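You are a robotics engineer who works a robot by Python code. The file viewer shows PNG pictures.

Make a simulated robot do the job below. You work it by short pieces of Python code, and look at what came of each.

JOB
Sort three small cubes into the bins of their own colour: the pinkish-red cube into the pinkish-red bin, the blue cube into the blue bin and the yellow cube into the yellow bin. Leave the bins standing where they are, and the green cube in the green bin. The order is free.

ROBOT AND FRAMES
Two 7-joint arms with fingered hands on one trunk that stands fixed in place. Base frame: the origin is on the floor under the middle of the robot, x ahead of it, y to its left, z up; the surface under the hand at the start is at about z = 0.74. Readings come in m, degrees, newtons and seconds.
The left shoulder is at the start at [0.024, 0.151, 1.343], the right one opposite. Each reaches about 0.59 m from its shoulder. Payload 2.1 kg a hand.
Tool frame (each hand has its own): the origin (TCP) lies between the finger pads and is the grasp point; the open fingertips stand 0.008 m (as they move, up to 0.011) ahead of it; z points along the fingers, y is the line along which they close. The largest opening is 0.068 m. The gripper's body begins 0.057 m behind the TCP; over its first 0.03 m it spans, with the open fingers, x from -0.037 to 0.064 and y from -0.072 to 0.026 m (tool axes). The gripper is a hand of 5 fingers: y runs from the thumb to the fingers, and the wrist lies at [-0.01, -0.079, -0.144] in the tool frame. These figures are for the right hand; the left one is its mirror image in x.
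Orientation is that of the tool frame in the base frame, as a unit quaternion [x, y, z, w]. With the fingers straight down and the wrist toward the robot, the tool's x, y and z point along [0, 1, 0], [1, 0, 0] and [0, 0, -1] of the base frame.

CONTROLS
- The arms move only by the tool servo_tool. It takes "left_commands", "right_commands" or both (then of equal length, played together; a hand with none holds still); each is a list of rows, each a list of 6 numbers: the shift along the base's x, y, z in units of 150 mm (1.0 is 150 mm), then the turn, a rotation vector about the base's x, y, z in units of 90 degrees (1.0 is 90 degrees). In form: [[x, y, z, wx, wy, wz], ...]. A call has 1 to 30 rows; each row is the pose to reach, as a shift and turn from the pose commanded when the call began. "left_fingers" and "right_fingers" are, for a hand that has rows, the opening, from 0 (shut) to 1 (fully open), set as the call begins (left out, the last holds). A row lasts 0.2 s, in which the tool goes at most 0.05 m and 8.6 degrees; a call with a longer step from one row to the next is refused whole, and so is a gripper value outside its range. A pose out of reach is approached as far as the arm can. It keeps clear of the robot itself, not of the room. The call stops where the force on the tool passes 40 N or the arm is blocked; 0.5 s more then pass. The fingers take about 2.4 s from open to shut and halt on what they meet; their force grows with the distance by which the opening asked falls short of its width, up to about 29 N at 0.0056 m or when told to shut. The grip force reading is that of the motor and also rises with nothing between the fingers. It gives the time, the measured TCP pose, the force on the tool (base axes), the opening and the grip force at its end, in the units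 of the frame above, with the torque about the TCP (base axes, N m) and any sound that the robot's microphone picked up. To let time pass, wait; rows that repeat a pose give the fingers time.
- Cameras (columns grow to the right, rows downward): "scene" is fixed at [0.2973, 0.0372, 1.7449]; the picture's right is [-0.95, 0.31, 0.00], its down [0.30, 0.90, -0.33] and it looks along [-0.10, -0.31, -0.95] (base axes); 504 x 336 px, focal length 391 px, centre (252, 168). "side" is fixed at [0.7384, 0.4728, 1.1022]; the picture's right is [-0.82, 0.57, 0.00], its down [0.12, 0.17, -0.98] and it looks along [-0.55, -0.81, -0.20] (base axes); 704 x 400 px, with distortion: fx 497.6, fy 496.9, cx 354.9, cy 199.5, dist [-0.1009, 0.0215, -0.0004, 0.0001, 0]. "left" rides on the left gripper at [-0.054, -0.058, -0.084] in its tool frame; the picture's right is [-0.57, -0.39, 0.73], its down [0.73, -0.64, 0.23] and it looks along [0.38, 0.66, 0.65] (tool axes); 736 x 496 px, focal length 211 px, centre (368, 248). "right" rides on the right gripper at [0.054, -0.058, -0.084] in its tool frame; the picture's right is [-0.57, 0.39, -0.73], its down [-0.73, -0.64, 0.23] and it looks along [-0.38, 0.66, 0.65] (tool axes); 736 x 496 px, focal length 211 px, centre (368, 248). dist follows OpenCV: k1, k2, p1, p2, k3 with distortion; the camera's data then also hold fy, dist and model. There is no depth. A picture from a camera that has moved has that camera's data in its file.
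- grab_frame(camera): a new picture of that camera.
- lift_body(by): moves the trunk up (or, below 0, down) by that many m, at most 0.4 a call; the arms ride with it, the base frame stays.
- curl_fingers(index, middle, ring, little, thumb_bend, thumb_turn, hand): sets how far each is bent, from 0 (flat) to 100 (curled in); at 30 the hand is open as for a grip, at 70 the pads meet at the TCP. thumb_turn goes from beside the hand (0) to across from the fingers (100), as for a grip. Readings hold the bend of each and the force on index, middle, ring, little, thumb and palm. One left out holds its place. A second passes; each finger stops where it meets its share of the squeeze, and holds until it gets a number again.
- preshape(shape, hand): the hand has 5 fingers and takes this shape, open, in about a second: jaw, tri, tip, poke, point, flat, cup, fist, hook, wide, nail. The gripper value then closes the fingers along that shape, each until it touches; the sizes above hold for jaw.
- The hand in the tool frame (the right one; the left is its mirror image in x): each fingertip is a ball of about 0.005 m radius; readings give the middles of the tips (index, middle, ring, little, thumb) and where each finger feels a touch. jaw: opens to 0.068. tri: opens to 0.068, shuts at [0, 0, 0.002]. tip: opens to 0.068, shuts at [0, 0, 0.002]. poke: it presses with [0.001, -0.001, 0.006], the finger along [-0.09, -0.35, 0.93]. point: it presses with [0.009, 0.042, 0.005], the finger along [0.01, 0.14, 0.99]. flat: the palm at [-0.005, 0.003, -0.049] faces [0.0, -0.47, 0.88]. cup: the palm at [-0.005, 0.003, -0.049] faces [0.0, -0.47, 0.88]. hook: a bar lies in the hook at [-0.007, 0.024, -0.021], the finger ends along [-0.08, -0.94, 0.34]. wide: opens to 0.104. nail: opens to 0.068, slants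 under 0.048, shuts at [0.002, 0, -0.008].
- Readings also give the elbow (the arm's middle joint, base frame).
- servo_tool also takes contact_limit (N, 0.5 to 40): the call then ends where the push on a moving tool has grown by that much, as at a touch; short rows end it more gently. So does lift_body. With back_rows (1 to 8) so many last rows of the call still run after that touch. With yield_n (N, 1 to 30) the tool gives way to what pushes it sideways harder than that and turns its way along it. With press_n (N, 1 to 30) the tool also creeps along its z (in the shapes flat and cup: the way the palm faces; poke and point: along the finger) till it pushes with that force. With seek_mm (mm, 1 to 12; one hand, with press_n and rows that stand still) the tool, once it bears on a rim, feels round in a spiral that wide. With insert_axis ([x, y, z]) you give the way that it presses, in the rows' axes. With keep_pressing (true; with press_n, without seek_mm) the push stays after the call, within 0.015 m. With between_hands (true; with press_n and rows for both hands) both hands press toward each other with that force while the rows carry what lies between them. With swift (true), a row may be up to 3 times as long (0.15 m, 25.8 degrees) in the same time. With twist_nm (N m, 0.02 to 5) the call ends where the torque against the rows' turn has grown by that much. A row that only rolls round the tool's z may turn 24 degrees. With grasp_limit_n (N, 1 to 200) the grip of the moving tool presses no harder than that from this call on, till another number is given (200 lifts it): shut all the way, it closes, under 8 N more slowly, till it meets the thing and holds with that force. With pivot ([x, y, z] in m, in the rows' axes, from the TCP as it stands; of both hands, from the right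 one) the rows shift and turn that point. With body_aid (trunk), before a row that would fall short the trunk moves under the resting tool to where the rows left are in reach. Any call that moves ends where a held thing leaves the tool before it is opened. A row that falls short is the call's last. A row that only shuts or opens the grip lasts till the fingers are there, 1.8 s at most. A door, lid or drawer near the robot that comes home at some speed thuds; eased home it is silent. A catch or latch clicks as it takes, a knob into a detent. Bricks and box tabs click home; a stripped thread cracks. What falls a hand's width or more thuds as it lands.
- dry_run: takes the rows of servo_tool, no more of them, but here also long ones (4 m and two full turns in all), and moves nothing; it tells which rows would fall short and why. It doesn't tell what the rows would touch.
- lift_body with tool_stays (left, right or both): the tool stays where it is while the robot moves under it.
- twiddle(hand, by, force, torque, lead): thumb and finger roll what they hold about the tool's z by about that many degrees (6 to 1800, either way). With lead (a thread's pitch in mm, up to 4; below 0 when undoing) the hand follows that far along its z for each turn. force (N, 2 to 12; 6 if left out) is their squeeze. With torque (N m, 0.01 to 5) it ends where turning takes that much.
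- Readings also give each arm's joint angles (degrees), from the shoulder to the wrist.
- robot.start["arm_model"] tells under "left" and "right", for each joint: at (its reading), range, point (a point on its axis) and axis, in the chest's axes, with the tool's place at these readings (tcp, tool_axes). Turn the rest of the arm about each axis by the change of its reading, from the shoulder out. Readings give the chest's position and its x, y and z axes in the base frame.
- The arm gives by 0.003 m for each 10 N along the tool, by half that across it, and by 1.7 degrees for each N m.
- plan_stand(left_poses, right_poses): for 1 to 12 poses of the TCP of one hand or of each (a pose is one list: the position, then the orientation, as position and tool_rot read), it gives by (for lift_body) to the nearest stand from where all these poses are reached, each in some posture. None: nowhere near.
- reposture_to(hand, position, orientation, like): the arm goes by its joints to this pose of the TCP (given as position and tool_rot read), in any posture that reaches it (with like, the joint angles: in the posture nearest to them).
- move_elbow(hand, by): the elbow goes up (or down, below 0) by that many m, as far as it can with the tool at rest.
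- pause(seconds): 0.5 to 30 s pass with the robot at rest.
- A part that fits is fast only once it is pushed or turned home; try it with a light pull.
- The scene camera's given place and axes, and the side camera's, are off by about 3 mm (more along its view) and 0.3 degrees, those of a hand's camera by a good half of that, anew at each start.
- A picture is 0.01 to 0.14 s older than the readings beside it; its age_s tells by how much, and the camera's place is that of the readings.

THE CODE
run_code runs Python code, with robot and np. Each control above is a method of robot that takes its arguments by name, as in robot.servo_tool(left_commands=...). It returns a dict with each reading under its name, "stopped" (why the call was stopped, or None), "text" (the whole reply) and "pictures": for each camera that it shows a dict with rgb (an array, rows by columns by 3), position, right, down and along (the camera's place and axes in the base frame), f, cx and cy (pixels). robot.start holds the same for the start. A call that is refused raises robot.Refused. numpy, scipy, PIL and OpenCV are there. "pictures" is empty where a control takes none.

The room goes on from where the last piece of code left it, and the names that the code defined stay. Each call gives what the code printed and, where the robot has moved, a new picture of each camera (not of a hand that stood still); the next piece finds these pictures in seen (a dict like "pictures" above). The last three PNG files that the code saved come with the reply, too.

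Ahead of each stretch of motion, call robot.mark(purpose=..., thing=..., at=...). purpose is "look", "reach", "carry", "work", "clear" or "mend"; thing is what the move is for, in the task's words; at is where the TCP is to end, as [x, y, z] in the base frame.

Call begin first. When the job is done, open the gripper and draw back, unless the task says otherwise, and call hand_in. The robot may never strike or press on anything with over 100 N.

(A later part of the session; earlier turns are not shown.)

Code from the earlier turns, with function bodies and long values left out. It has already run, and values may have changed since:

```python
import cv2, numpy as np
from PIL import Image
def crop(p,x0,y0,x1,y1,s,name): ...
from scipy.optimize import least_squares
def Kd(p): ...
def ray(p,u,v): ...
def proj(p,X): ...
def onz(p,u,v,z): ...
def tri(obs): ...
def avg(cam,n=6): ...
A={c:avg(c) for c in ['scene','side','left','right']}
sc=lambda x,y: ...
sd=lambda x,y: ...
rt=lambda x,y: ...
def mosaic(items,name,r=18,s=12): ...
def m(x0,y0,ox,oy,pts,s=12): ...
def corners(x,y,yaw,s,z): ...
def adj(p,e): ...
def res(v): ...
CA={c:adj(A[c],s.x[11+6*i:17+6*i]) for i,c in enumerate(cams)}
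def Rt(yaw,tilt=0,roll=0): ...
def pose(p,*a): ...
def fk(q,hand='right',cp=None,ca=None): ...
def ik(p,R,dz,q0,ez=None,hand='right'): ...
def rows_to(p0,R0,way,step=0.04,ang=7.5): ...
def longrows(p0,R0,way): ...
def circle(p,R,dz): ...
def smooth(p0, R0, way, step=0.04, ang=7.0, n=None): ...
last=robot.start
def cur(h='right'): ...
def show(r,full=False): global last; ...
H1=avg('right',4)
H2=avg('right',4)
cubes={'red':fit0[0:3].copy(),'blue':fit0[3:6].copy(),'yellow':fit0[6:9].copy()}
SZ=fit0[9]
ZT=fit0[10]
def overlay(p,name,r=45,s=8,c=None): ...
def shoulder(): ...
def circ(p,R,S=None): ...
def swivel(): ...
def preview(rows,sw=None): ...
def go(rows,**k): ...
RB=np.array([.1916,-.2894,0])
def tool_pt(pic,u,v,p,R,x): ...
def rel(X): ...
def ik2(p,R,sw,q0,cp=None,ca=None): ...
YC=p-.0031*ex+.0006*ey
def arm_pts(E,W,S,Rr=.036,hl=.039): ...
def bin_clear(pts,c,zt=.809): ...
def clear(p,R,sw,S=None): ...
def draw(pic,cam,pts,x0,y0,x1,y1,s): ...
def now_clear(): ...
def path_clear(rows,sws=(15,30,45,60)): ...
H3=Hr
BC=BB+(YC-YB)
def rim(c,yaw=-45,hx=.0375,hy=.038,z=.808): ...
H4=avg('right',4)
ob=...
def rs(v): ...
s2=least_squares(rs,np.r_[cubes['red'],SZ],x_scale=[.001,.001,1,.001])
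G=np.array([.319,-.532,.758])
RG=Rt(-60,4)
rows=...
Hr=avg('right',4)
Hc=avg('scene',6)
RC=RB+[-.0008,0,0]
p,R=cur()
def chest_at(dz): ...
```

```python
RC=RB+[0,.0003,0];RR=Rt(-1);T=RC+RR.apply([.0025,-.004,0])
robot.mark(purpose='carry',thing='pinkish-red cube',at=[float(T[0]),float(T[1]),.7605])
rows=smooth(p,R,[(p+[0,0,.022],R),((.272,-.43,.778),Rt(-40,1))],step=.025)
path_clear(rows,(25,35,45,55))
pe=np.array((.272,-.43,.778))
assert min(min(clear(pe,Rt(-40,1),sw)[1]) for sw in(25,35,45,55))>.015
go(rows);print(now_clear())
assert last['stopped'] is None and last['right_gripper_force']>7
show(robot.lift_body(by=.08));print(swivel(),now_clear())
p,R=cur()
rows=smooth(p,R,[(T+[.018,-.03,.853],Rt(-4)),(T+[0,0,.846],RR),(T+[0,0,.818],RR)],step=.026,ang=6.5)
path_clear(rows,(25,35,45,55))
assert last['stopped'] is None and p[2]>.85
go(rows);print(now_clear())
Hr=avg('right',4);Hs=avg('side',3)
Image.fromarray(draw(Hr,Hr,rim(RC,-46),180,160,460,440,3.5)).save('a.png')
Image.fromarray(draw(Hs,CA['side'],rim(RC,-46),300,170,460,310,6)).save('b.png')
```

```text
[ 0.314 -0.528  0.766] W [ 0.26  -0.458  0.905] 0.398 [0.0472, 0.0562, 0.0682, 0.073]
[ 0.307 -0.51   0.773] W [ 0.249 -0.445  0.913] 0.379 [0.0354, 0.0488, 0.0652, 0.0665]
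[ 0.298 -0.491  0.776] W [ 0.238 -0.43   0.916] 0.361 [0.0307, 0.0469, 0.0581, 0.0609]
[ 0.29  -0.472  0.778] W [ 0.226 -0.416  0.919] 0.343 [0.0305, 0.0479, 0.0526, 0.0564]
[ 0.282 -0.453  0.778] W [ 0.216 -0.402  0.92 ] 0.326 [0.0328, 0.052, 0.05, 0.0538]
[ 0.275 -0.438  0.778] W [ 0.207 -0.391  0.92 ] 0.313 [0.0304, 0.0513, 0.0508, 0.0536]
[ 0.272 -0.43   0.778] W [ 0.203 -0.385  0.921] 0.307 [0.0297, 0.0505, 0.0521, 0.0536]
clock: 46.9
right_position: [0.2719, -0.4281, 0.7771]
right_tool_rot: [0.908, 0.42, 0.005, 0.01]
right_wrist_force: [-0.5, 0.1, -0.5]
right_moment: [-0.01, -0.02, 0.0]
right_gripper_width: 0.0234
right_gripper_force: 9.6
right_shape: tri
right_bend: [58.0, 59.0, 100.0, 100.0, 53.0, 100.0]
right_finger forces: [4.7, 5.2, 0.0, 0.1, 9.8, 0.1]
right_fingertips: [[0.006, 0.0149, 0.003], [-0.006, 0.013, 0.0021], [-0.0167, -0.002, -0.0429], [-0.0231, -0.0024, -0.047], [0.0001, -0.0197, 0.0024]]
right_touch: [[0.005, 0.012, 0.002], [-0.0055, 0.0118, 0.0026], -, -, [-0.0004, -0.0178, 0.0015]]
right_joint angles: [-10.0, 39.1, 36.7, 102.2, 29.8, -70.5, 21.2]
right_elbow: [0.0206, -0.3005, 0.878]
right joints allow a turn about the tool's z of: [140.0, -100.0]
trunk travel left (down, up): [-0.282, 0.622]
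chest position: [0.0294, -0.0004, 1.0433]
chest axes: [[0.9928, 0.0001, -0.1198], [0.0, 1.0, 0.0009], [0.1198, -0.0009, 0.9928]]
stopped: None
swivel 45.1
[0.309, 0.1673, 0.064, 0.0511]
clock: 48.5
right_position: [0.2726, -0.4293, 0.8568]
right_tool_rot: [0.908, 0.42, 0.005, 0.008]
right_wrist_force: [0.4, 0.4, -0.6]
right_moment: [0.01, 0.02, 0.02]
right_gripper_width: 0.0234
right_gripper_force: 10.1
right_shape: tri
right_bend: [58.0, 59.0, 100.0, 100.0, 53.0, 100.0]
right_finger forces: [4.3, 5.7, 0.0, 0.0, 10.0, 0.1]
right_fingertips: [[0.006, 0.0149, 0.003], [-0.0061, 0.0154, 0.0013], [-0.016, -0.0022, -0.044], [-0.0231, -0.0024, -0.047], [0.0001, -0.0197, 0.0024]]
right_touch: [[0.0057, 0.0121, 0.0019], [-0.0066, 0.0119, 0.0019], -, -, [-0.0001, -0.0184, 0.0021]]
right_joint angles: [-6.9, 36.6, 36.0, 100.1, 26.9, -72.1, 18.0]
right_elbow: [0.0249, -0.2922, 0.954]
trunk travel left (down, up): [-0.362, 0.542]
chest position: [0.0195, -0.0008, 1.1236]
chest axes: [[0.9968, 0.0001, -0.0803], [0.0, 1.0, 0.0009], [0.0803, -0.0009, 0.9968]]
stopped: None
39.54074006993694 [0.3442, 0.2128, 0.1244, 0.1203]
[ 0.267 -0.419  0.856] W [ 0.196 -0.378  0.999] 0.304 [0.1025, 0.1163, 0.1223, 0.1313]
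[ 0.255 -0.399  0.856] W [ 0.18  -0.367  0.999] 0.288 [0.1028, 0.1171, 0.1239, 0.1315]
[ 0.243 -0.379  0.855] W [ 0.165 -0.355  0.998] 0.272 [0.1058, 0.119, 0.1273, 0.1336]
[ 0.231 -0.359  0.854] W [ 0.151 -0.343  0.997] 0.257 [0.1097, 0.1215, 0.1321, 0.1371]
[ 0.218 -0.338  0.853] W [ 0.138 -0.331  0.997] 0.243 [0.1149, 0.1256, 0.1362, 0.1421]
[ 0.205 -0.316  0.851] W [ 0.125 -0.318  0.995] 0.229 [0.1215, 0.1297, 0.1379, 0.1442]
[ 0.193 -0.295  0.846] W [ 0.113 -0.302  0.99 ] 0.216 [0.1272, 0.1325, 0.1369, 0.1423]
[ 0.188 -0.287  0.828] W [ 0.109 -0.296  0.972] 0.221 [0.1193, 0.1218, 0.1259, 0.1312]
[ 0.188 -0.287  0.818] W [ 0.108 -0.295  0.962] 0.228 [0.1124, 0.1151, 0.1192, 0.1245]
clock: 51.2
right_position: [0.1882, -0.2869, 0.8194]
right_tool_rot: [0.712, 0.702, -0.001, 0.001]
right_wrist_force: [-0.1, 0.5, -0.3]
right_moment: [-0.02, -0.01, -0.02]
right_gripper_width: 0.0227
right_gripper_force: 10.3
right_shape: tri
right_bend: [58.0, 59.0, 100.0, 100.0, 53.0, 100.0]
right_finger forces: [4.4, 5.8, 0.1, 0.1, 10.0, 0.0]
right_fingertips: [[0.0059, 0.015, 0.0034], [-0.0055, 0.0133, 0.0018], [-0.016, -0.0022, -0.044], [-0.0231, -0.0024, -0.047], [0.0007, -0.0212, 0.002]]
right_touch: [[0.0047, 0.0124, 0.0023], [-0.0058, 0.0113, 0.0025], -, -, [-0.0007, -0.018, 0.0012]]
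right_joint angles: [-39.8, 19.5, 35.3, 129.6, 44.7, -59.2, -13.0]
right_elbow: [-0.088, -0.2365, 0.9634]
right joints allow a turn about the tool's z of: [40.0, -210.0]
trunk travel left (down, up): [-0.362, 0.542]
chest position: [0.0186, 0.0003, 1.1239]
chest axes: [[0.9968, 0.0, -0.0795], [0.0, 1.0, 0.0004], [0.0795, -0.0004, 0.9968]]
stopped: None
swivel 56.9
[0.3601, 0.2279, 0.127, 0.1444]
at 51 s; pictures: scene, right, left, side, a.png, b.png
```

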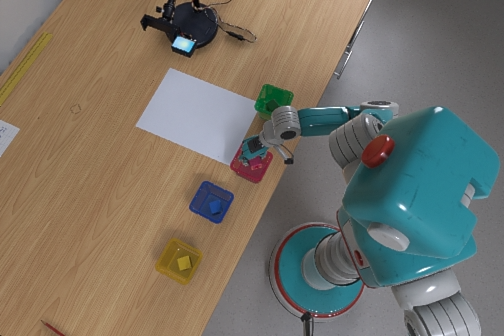

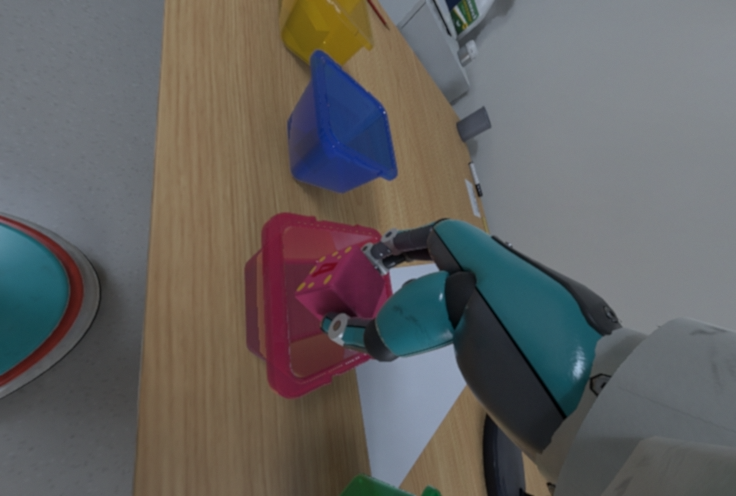

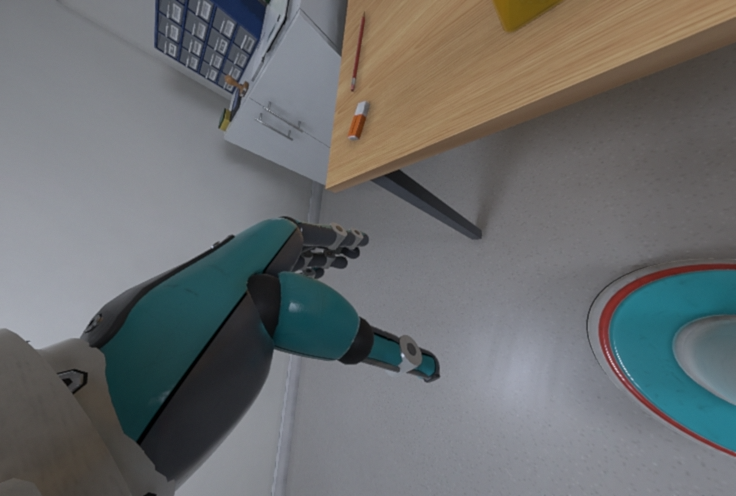

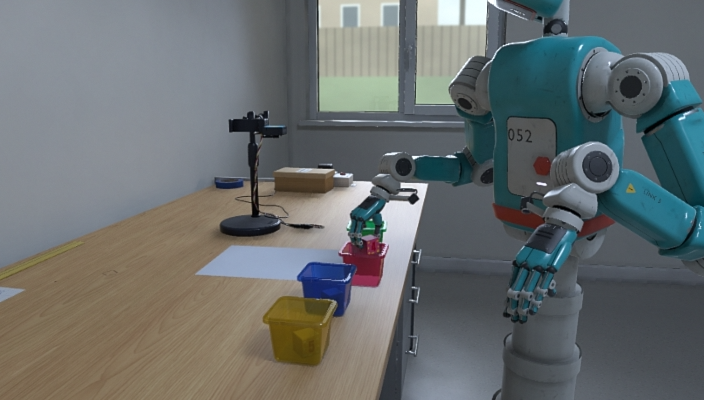

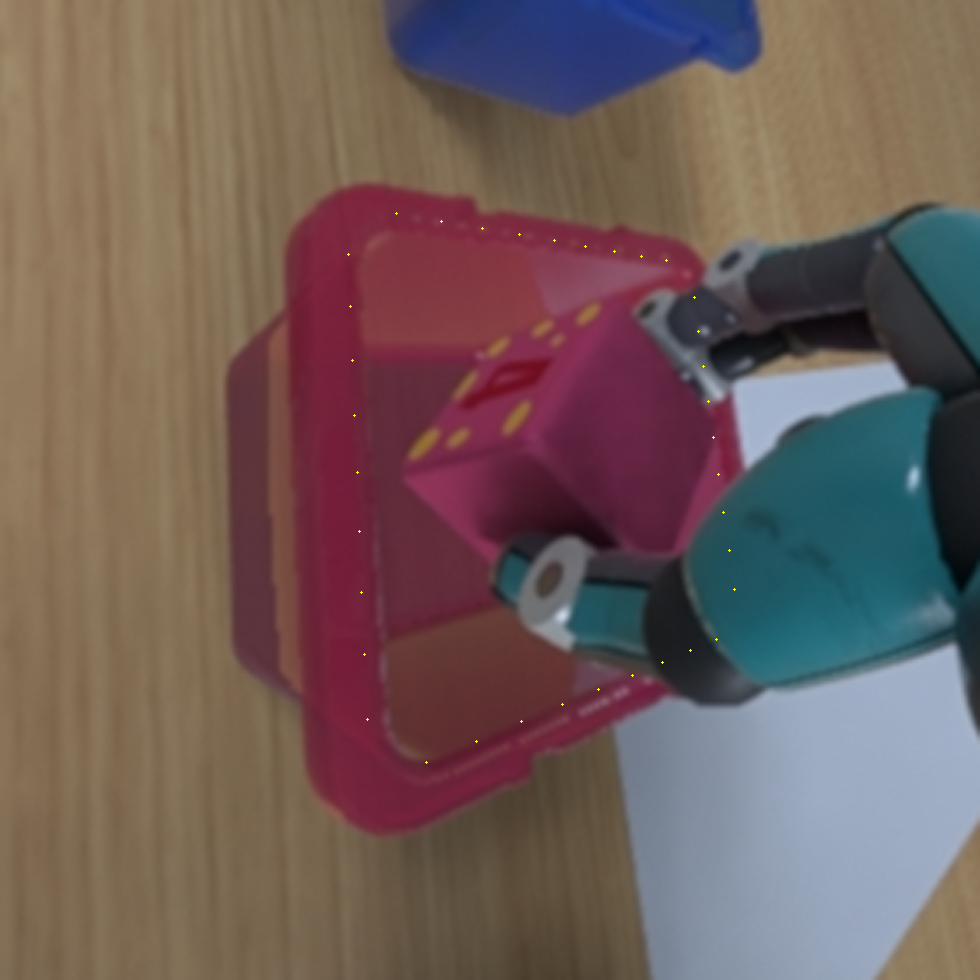

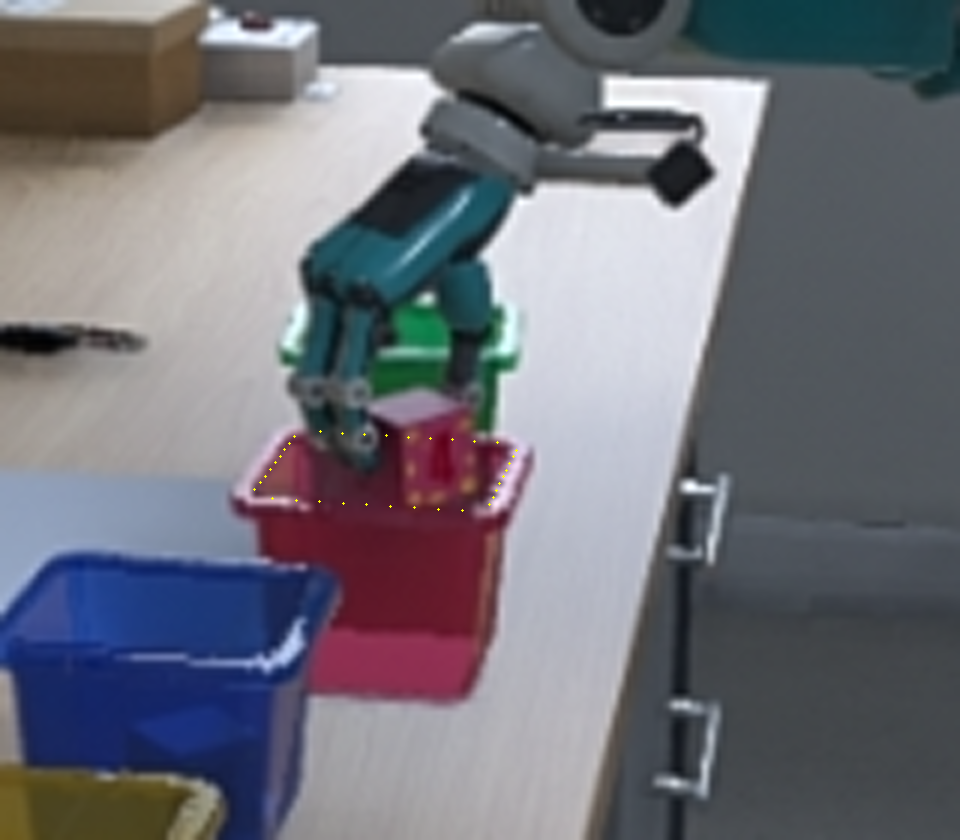

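```python
RC=RC+[0,-.001,0];T=RC+RR.apply([.001,-.0012,0])
rows=smooth(*cur(),[(T+[0,0,.80],RR),(T+[0,0,.785],RR),(T+[0,0,.761],RR)],step=.006)
go(rows,contact_limit=3)
crop(avg('side',2),300,170,460,310,6,'a.png')
if cur()[0][2]<.765:
    U=T+[-.002,0,0]
    robot.mark(purpose='clear',thing='pinkish-red cube',at=[float(U[0]),float(U[1]),.945])
    show(robot.servo_tool(right_commands=[[-.0007*i/.15,0,0,0,0,0] for i in(0.3,1,2,3)],right_fingers=0.55))
    if max(last['right_finger forces'])<0.6:
        go(smooth(*cur(),[(U+[0,0,.825],RR)],step=.022))
        crop(avg('side',3),300,170,460,310,6,'b.png')
```

```text
clock: 54.3
right_position: [0.1894, -0.2887, 0.7611]
right_tool_rot: [0.712, 0.702, 0.0, 0.001]
right_wrist_force: [0.3, -0.1, -0.4]
right_moment: [0.0, -0.01, 0.02]
right_gripper_width: 0.0224
right_gripper_force: 10.2
right_shape: tri
right_bend: [59.0, 60.0, 100.0, 100.0, 53.0, 100.0]
right_finger forces: [4.3, 6.0, 0.0, 0.0, 10.1, 0.0]
right_fingertips: [[0.005, 0.014, 0.0028], [-0.0055, 0.0133, 0.0018], [-0.016, -0.0022, -0.044], [-0.0231, -0.0024, -0.047], [0.0007, -0.0212, 0.002]]
right_touch: [[0.0049, 0.0099, 0.0038], [-0.0061, 0.0121, 0.0022], -, -, [0.001, -0.0189, 0.0022]]
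right_joint angles: [-35.5, 18.0, 27.6, 114.0, 43.2, -47.4, -20.8]
right_elbow: [-0.0783, -0.2291, 0.9544]
right joints allow a turn about the tool's z of: [30.0, -210.0]
trunk travel left (down, up): [-0.362, 0.542]
chest position: [0.0186, 0.0003, 1.124]
chest axes: [[0.9968, 0.0, -0.0795], [0.0, 1.0, 0.0003], [0.0795, -0.0003, 0.9968]]
stopped: None
swivel 58.3
clock: 55.8
right_position: [0.1879, -0.2891, 0.7613]
right_tool_rot: [0.712, 0.702, 0.0, 0.001]
right_wrist_force: [0.1, -0.4, -0.6]
right_moment: [0.0, -0.03, -0.01]
right_gripper_width: 0.0383
right_gripper_force: 0.0
right_shape: tri
right_bend: [48.0, 48.0, 95.0, 96.0, 47.0, 100.0]
right_finger forces: [0.0, 0.1, 0.0, 0.0, 0.0, 0.0]
right_fingertips: [[0.0062, 0.0234, 0.0032], [-0.0054, 0.0232, 0.0024], [-0.0157, -0.0037, -0.0374], [-0.0235, -0.0058, -0.0408], [0.0002, -0.0239, 0.0017]]
right_joint angles: [-35.9, 18.0, 27.7, 113.9, 43.6, -47.1, -21.1]
right_elbow: [-0.0783, -0.2291, 0.9544]
right joints allow a turn about the tool's z of: [30.0, -210.0]
trunk travel left (down, up): [-0.362, 0.542]
chest position: [0.0186, 0.0003, 1.124]
chest axes: [[0.9968, 0.0, -0.0795], [0.0, 1.0, 0.0003], [0.0795, -0.0003, 0.9968]]
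stopped: None
clock: 57.2
right_position: [0.1904, -0.2879, 0.8249]
right_tool_rot: [0.716, 0.698, 0.0, 0.0]
right_wrist_force: [0.1, -0.3, -0.3]
right_moment: [-0.01, -0.01, 0.0]
right_gripper_width: 0.0383
right_gripper_force: 0.0
right_shape: tri
right_bend: [48.0, 48.0, 95.0, 96.0, 47.0, 100.0]
right_finger forces: [0.0, 0.0, 0.0, 0.0, 0.0, 0.0]
right_fingertips: [[0.0062, 0.0234, 0.0032], [-0.0054, 0.0232, 0.0024], [-0.0157, -0.0037, -0.0374], [-0.0243, -0.0045, -0.0401], [0.0002, -0.0239, 0.0017]]
right_joint angles: [-39.2, 19.9, 36.4, 130.5, 45.0, -61.0, -11.9]
right_elbow: [-0.0863, -0.2381, 0.9611]
right joints allow a turn about the tool's z of: [50.0, -210.0]
trunk travel left (down, up): [-0.362, 0.542]
chest position: [0.0198, -0.0007, 1.122]
chest axes: [[0.9968, 0.0, -0.08], [0.0, 1.0, 0.0004], [0.08, -0.0004, 0.9968]]
stopped: None
swivel 56.0
at 57 s; pictures: scene, right, side, a.png, b.png
```

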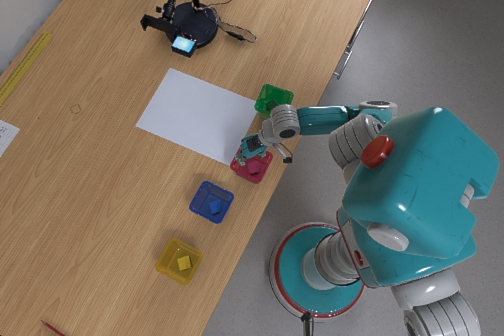

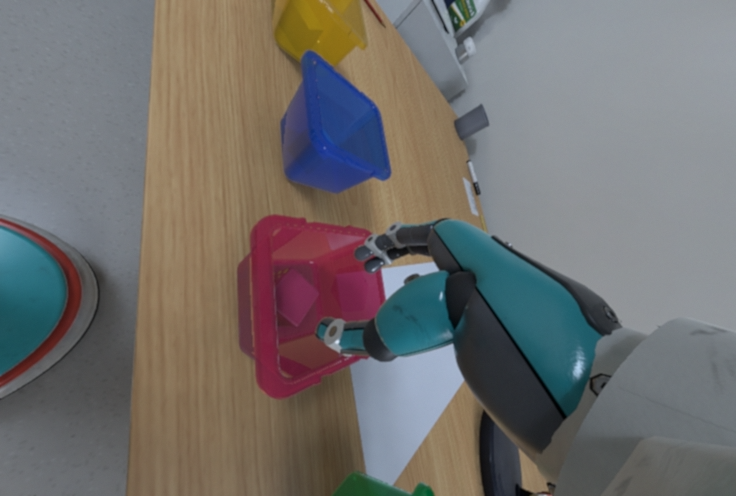

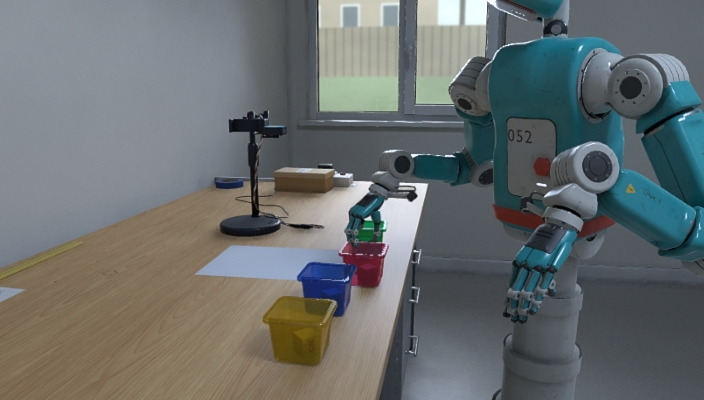

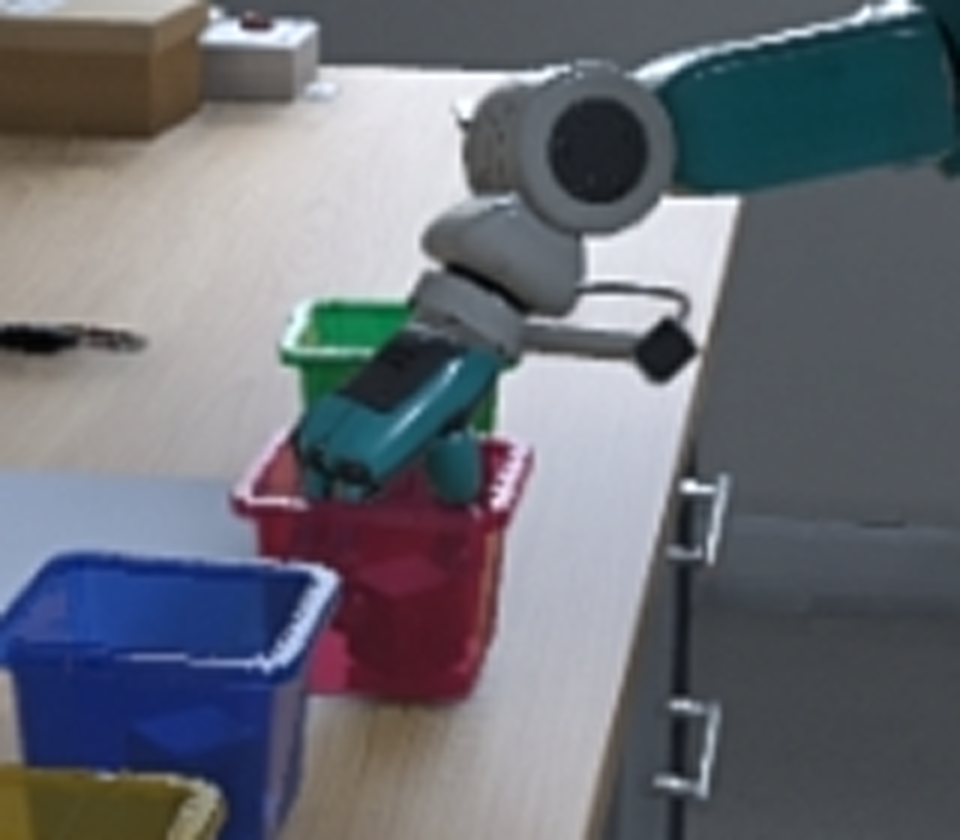

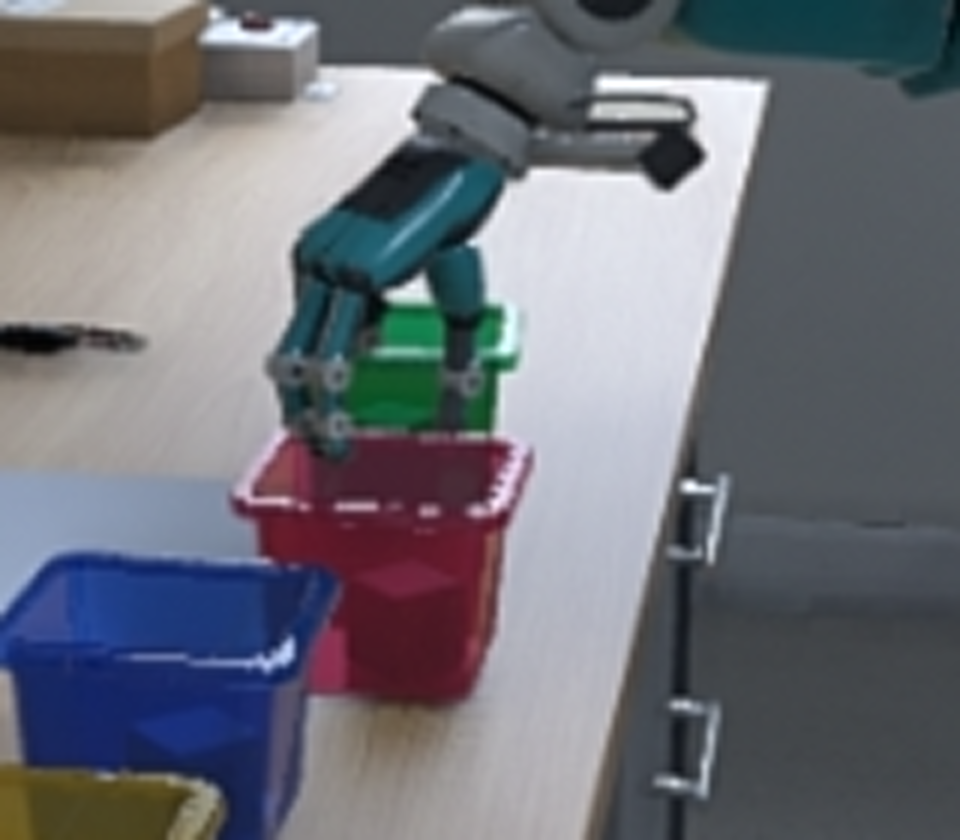

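```python
p,R=cur()
robot.mark(purpose='clear',thing='pinkish-red cube',at=[float(p[0]),float(p[1]),.97])
go(smooth(p,R,[(p+[0,0,.025],R)],step=.012),right_fingers=1)
show(robot.lift_body(by=.12))
Hc=avg('scene',6);Hs=avg('side',6)
Image.fromarray(np.hstack([draw(A['scene'],None,None,120,0,310,300,3.5),draw(Hc,None,None,120,0,310,300,3.5)])).save('a.png')
Image.fromarray(np.vstack([draw(A['side'],None,None,180,205,420,375,4),draw(Hs,None,None,180,205,420,375,4)])).save('b.png')
d=np.abs(Hs['rgb'].astype(int)-A['side']['rgb'].astype(int));Image.fromarray(cv2.resize(np.clip(d*3,0,255).astype(np.uint8),None,fx=2,fy=2)).save('c.png')
```

```text
clock: 58.4
right_position: [0.1886, -0.2895, 0.8485]
right_tool_rot: [0.716, 0.698, 0.0, 0.0]
right_wrist_force: [0.6, 0.3, -0.3]
right_moment: [-0.03, 0.0, 0.04]
right_gripper_width: 0.0655
right_gripper_force: 0.0
right_shape: tri
right_bend: [30.0, 31.0, 95.0, 96.0, 33.0, 98.0]
right_finger forces: [0.0, 0.1, 0.0, 0.0, 0.1, 0.0]
right_fingertips: [[0.0063, 0.0383, 0.0024], [-0.005, 0.0382, 0.0031], [-0.0157, -0.0037, -0.0374], [-0.0243, -0.0045, -0.0401], [0.0, -0.0398, 0.0012]]
right_joint angles: [-40.4, 21.8, 40.6, 135.5, 47.6, -65.7, -8.5]
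right_elbow: [-0.0901, -0.2475, 0.9686]
right joints allow a turn about the tool's z of: [70.0, -220.0]
trunk travel left (down, up): [-0.362, 0.542]
chest position: [0.0198, -0.0007, 1.122]
chest axes: [[0.9968, 0.0, -0.08], [0.0, 1.0, 0.0004], [0.08, -0.0004, 0.9968]]
stopped: None
swivel 57.5
clock: 60.4
right_position: [0.1897, -0.2893, 0.9685]
right_tool_rot: [0.716, 0.698, -0.001, -0.001]
right_wrist_force: [-1.1, -0.1, 0.8]
right_moment: [-0.01, 0.01, -0.03]
right_gripper_width: 0.0655
right_gripper_force: 0.0
right_shape: tri
right_bend: [30.0, 31.0, 95.0, 96.0, 33.0, 98.0]
right_finger forces: [0.1, 0.1, 0.0, 0.1, 0.1, 0.0]
right_fingertips: [[0.0063, 0.0383, 0.0024], [-0.005, 0.0382, 0.0031], [-0.0157, -0.0037, -0.0374], [-0.0243, -0.0045, -0.0401], [0.0, -0.0398, 0.0012]]
right_joint angles: [-45.3, 29.1, 37.1, 134.3, 46.0, -60.8, -0.9]
right_elbow: [-0.0933, -0.2707, 1.1027]
trunk travel left (down, up): [-0.482, 0.422]
chest position: [0.0106, -0.0, 1.2425]
chest axes: [[0.9993, 0.0, -0.0384], [0.0, 1.0, 0.0005], [0.0384, -0.0005, 0.9993]]
stopped: None
at 60 s; pictures: scene, right, left, side, a.png, b.png, c.png
```

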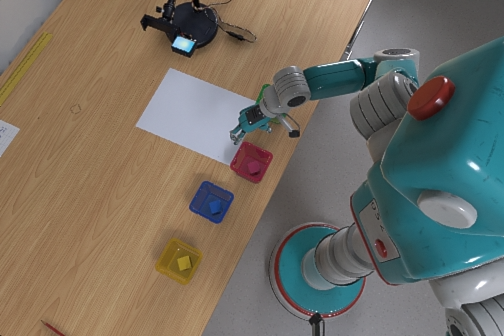

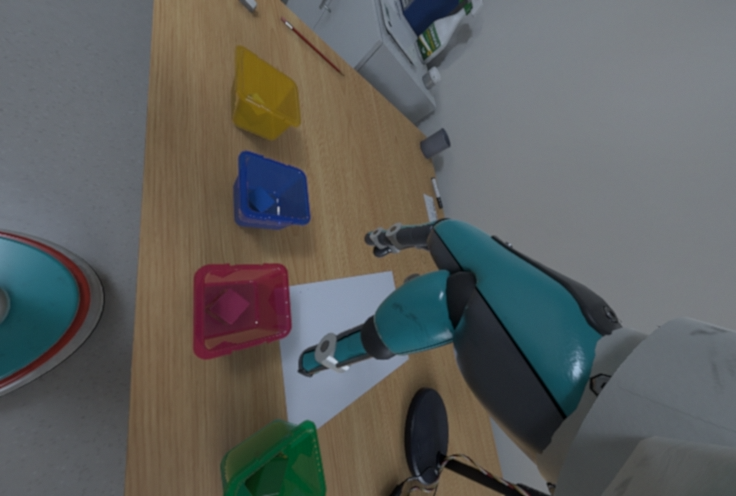

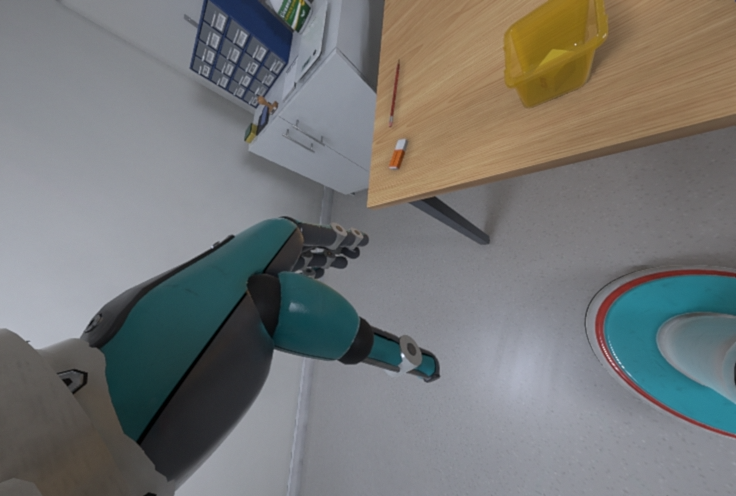

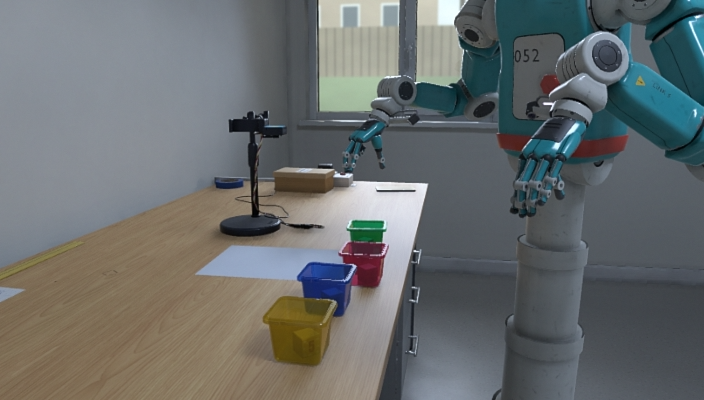

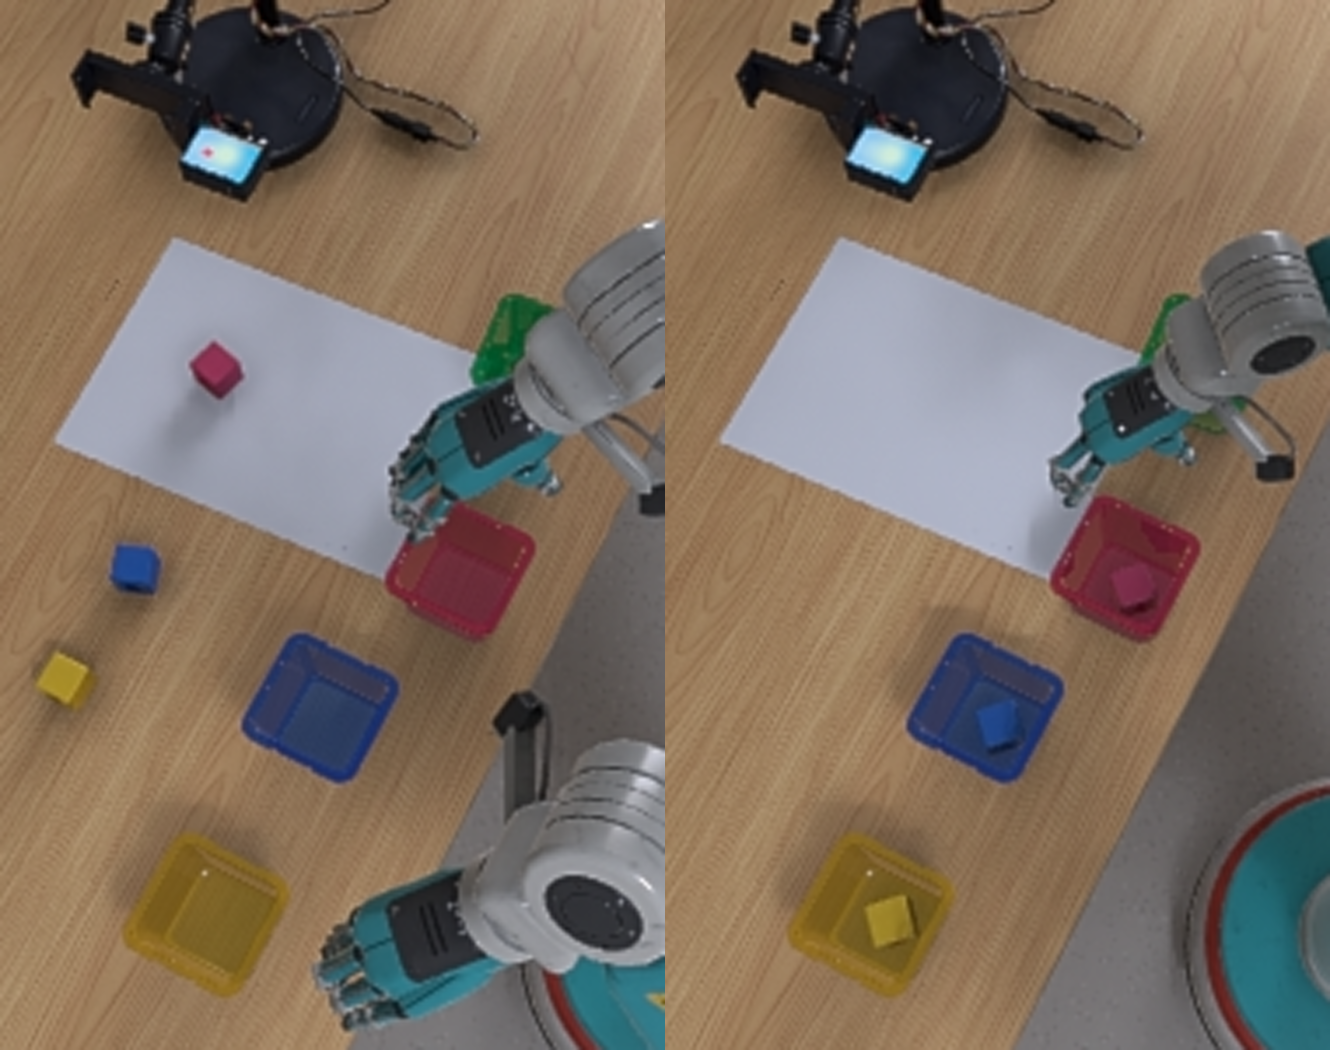

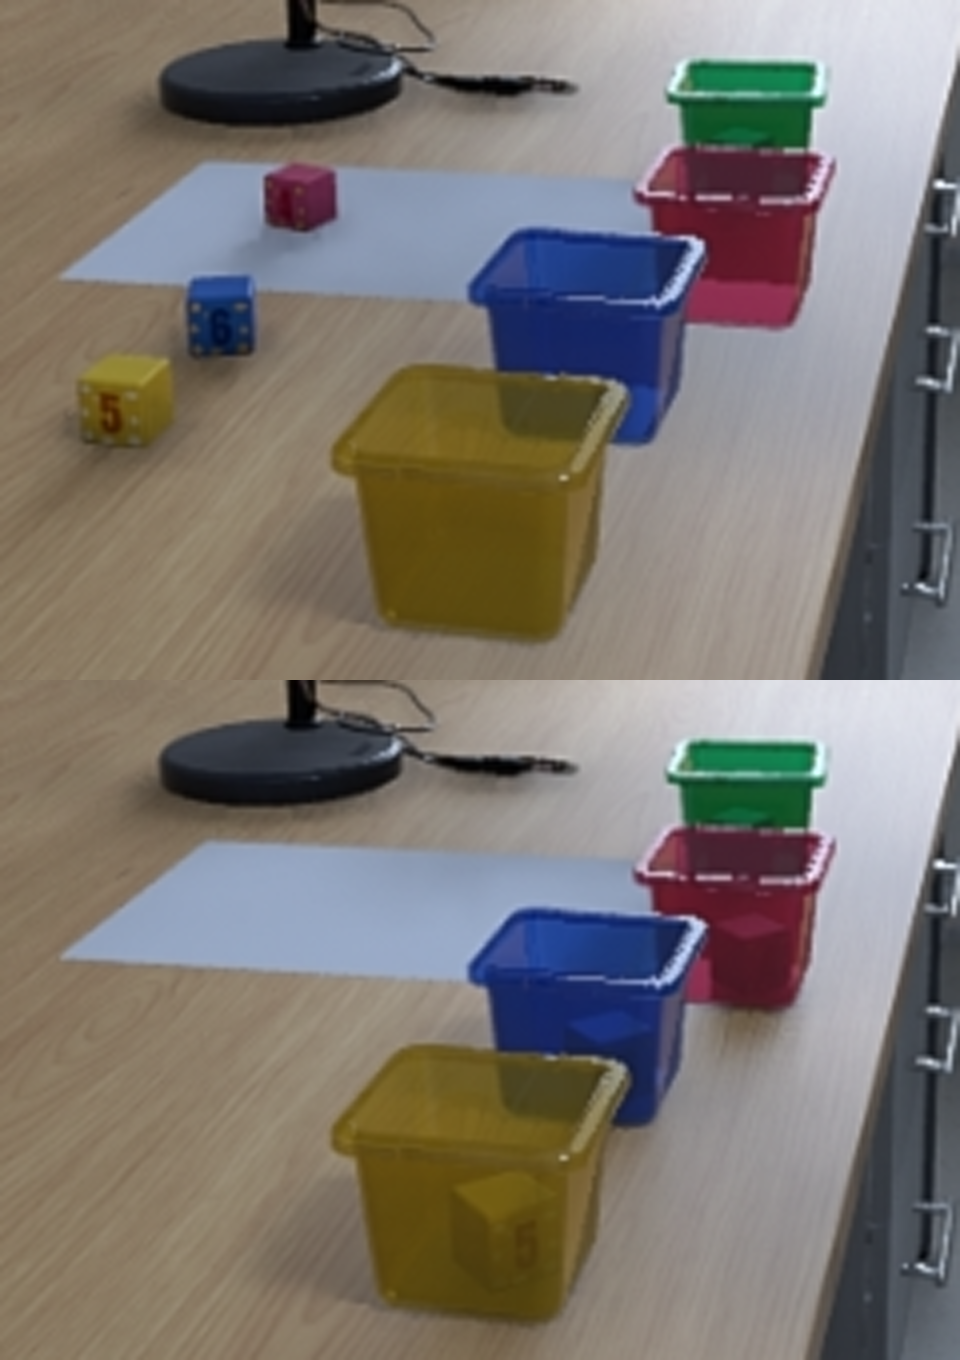

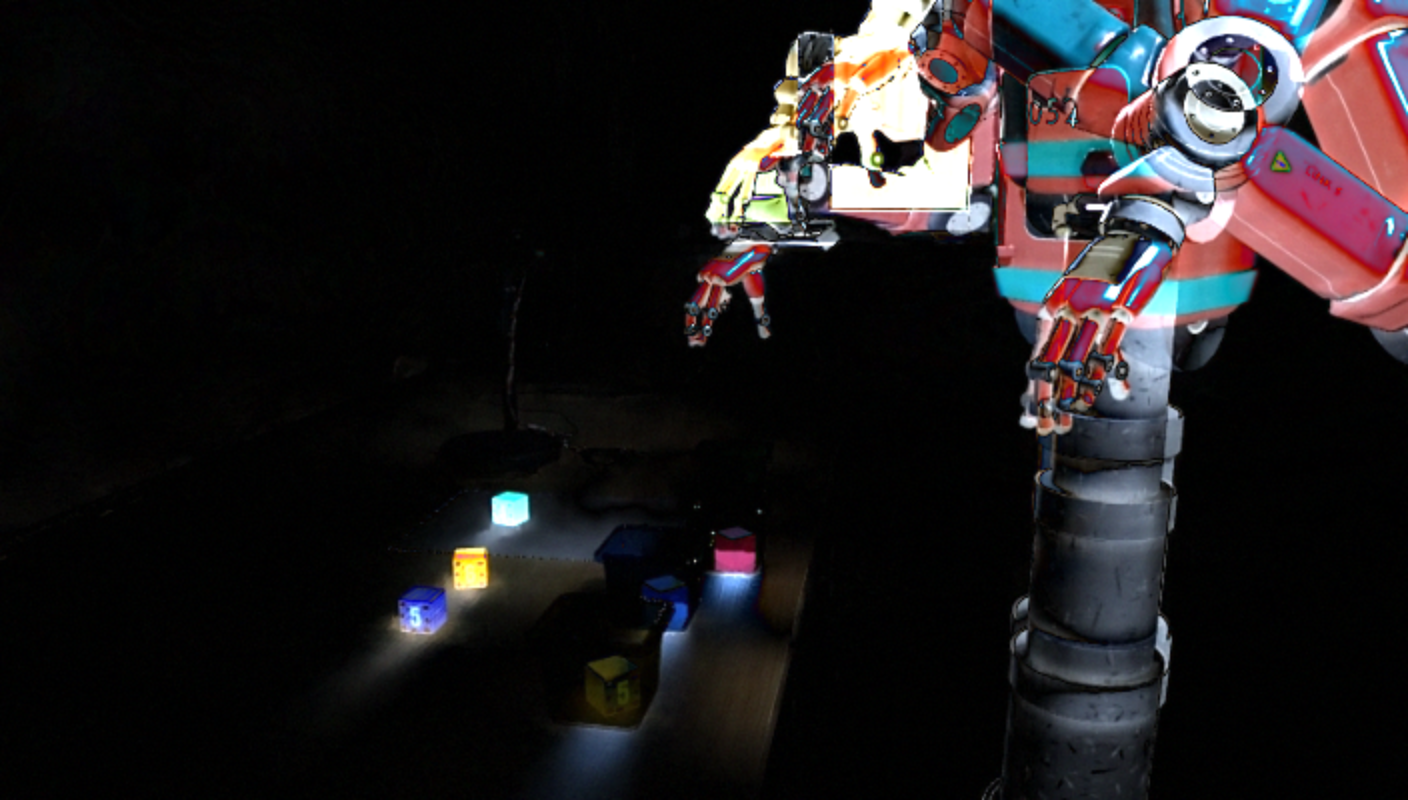

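Request:
hand_in()

```text
Handed in.
```

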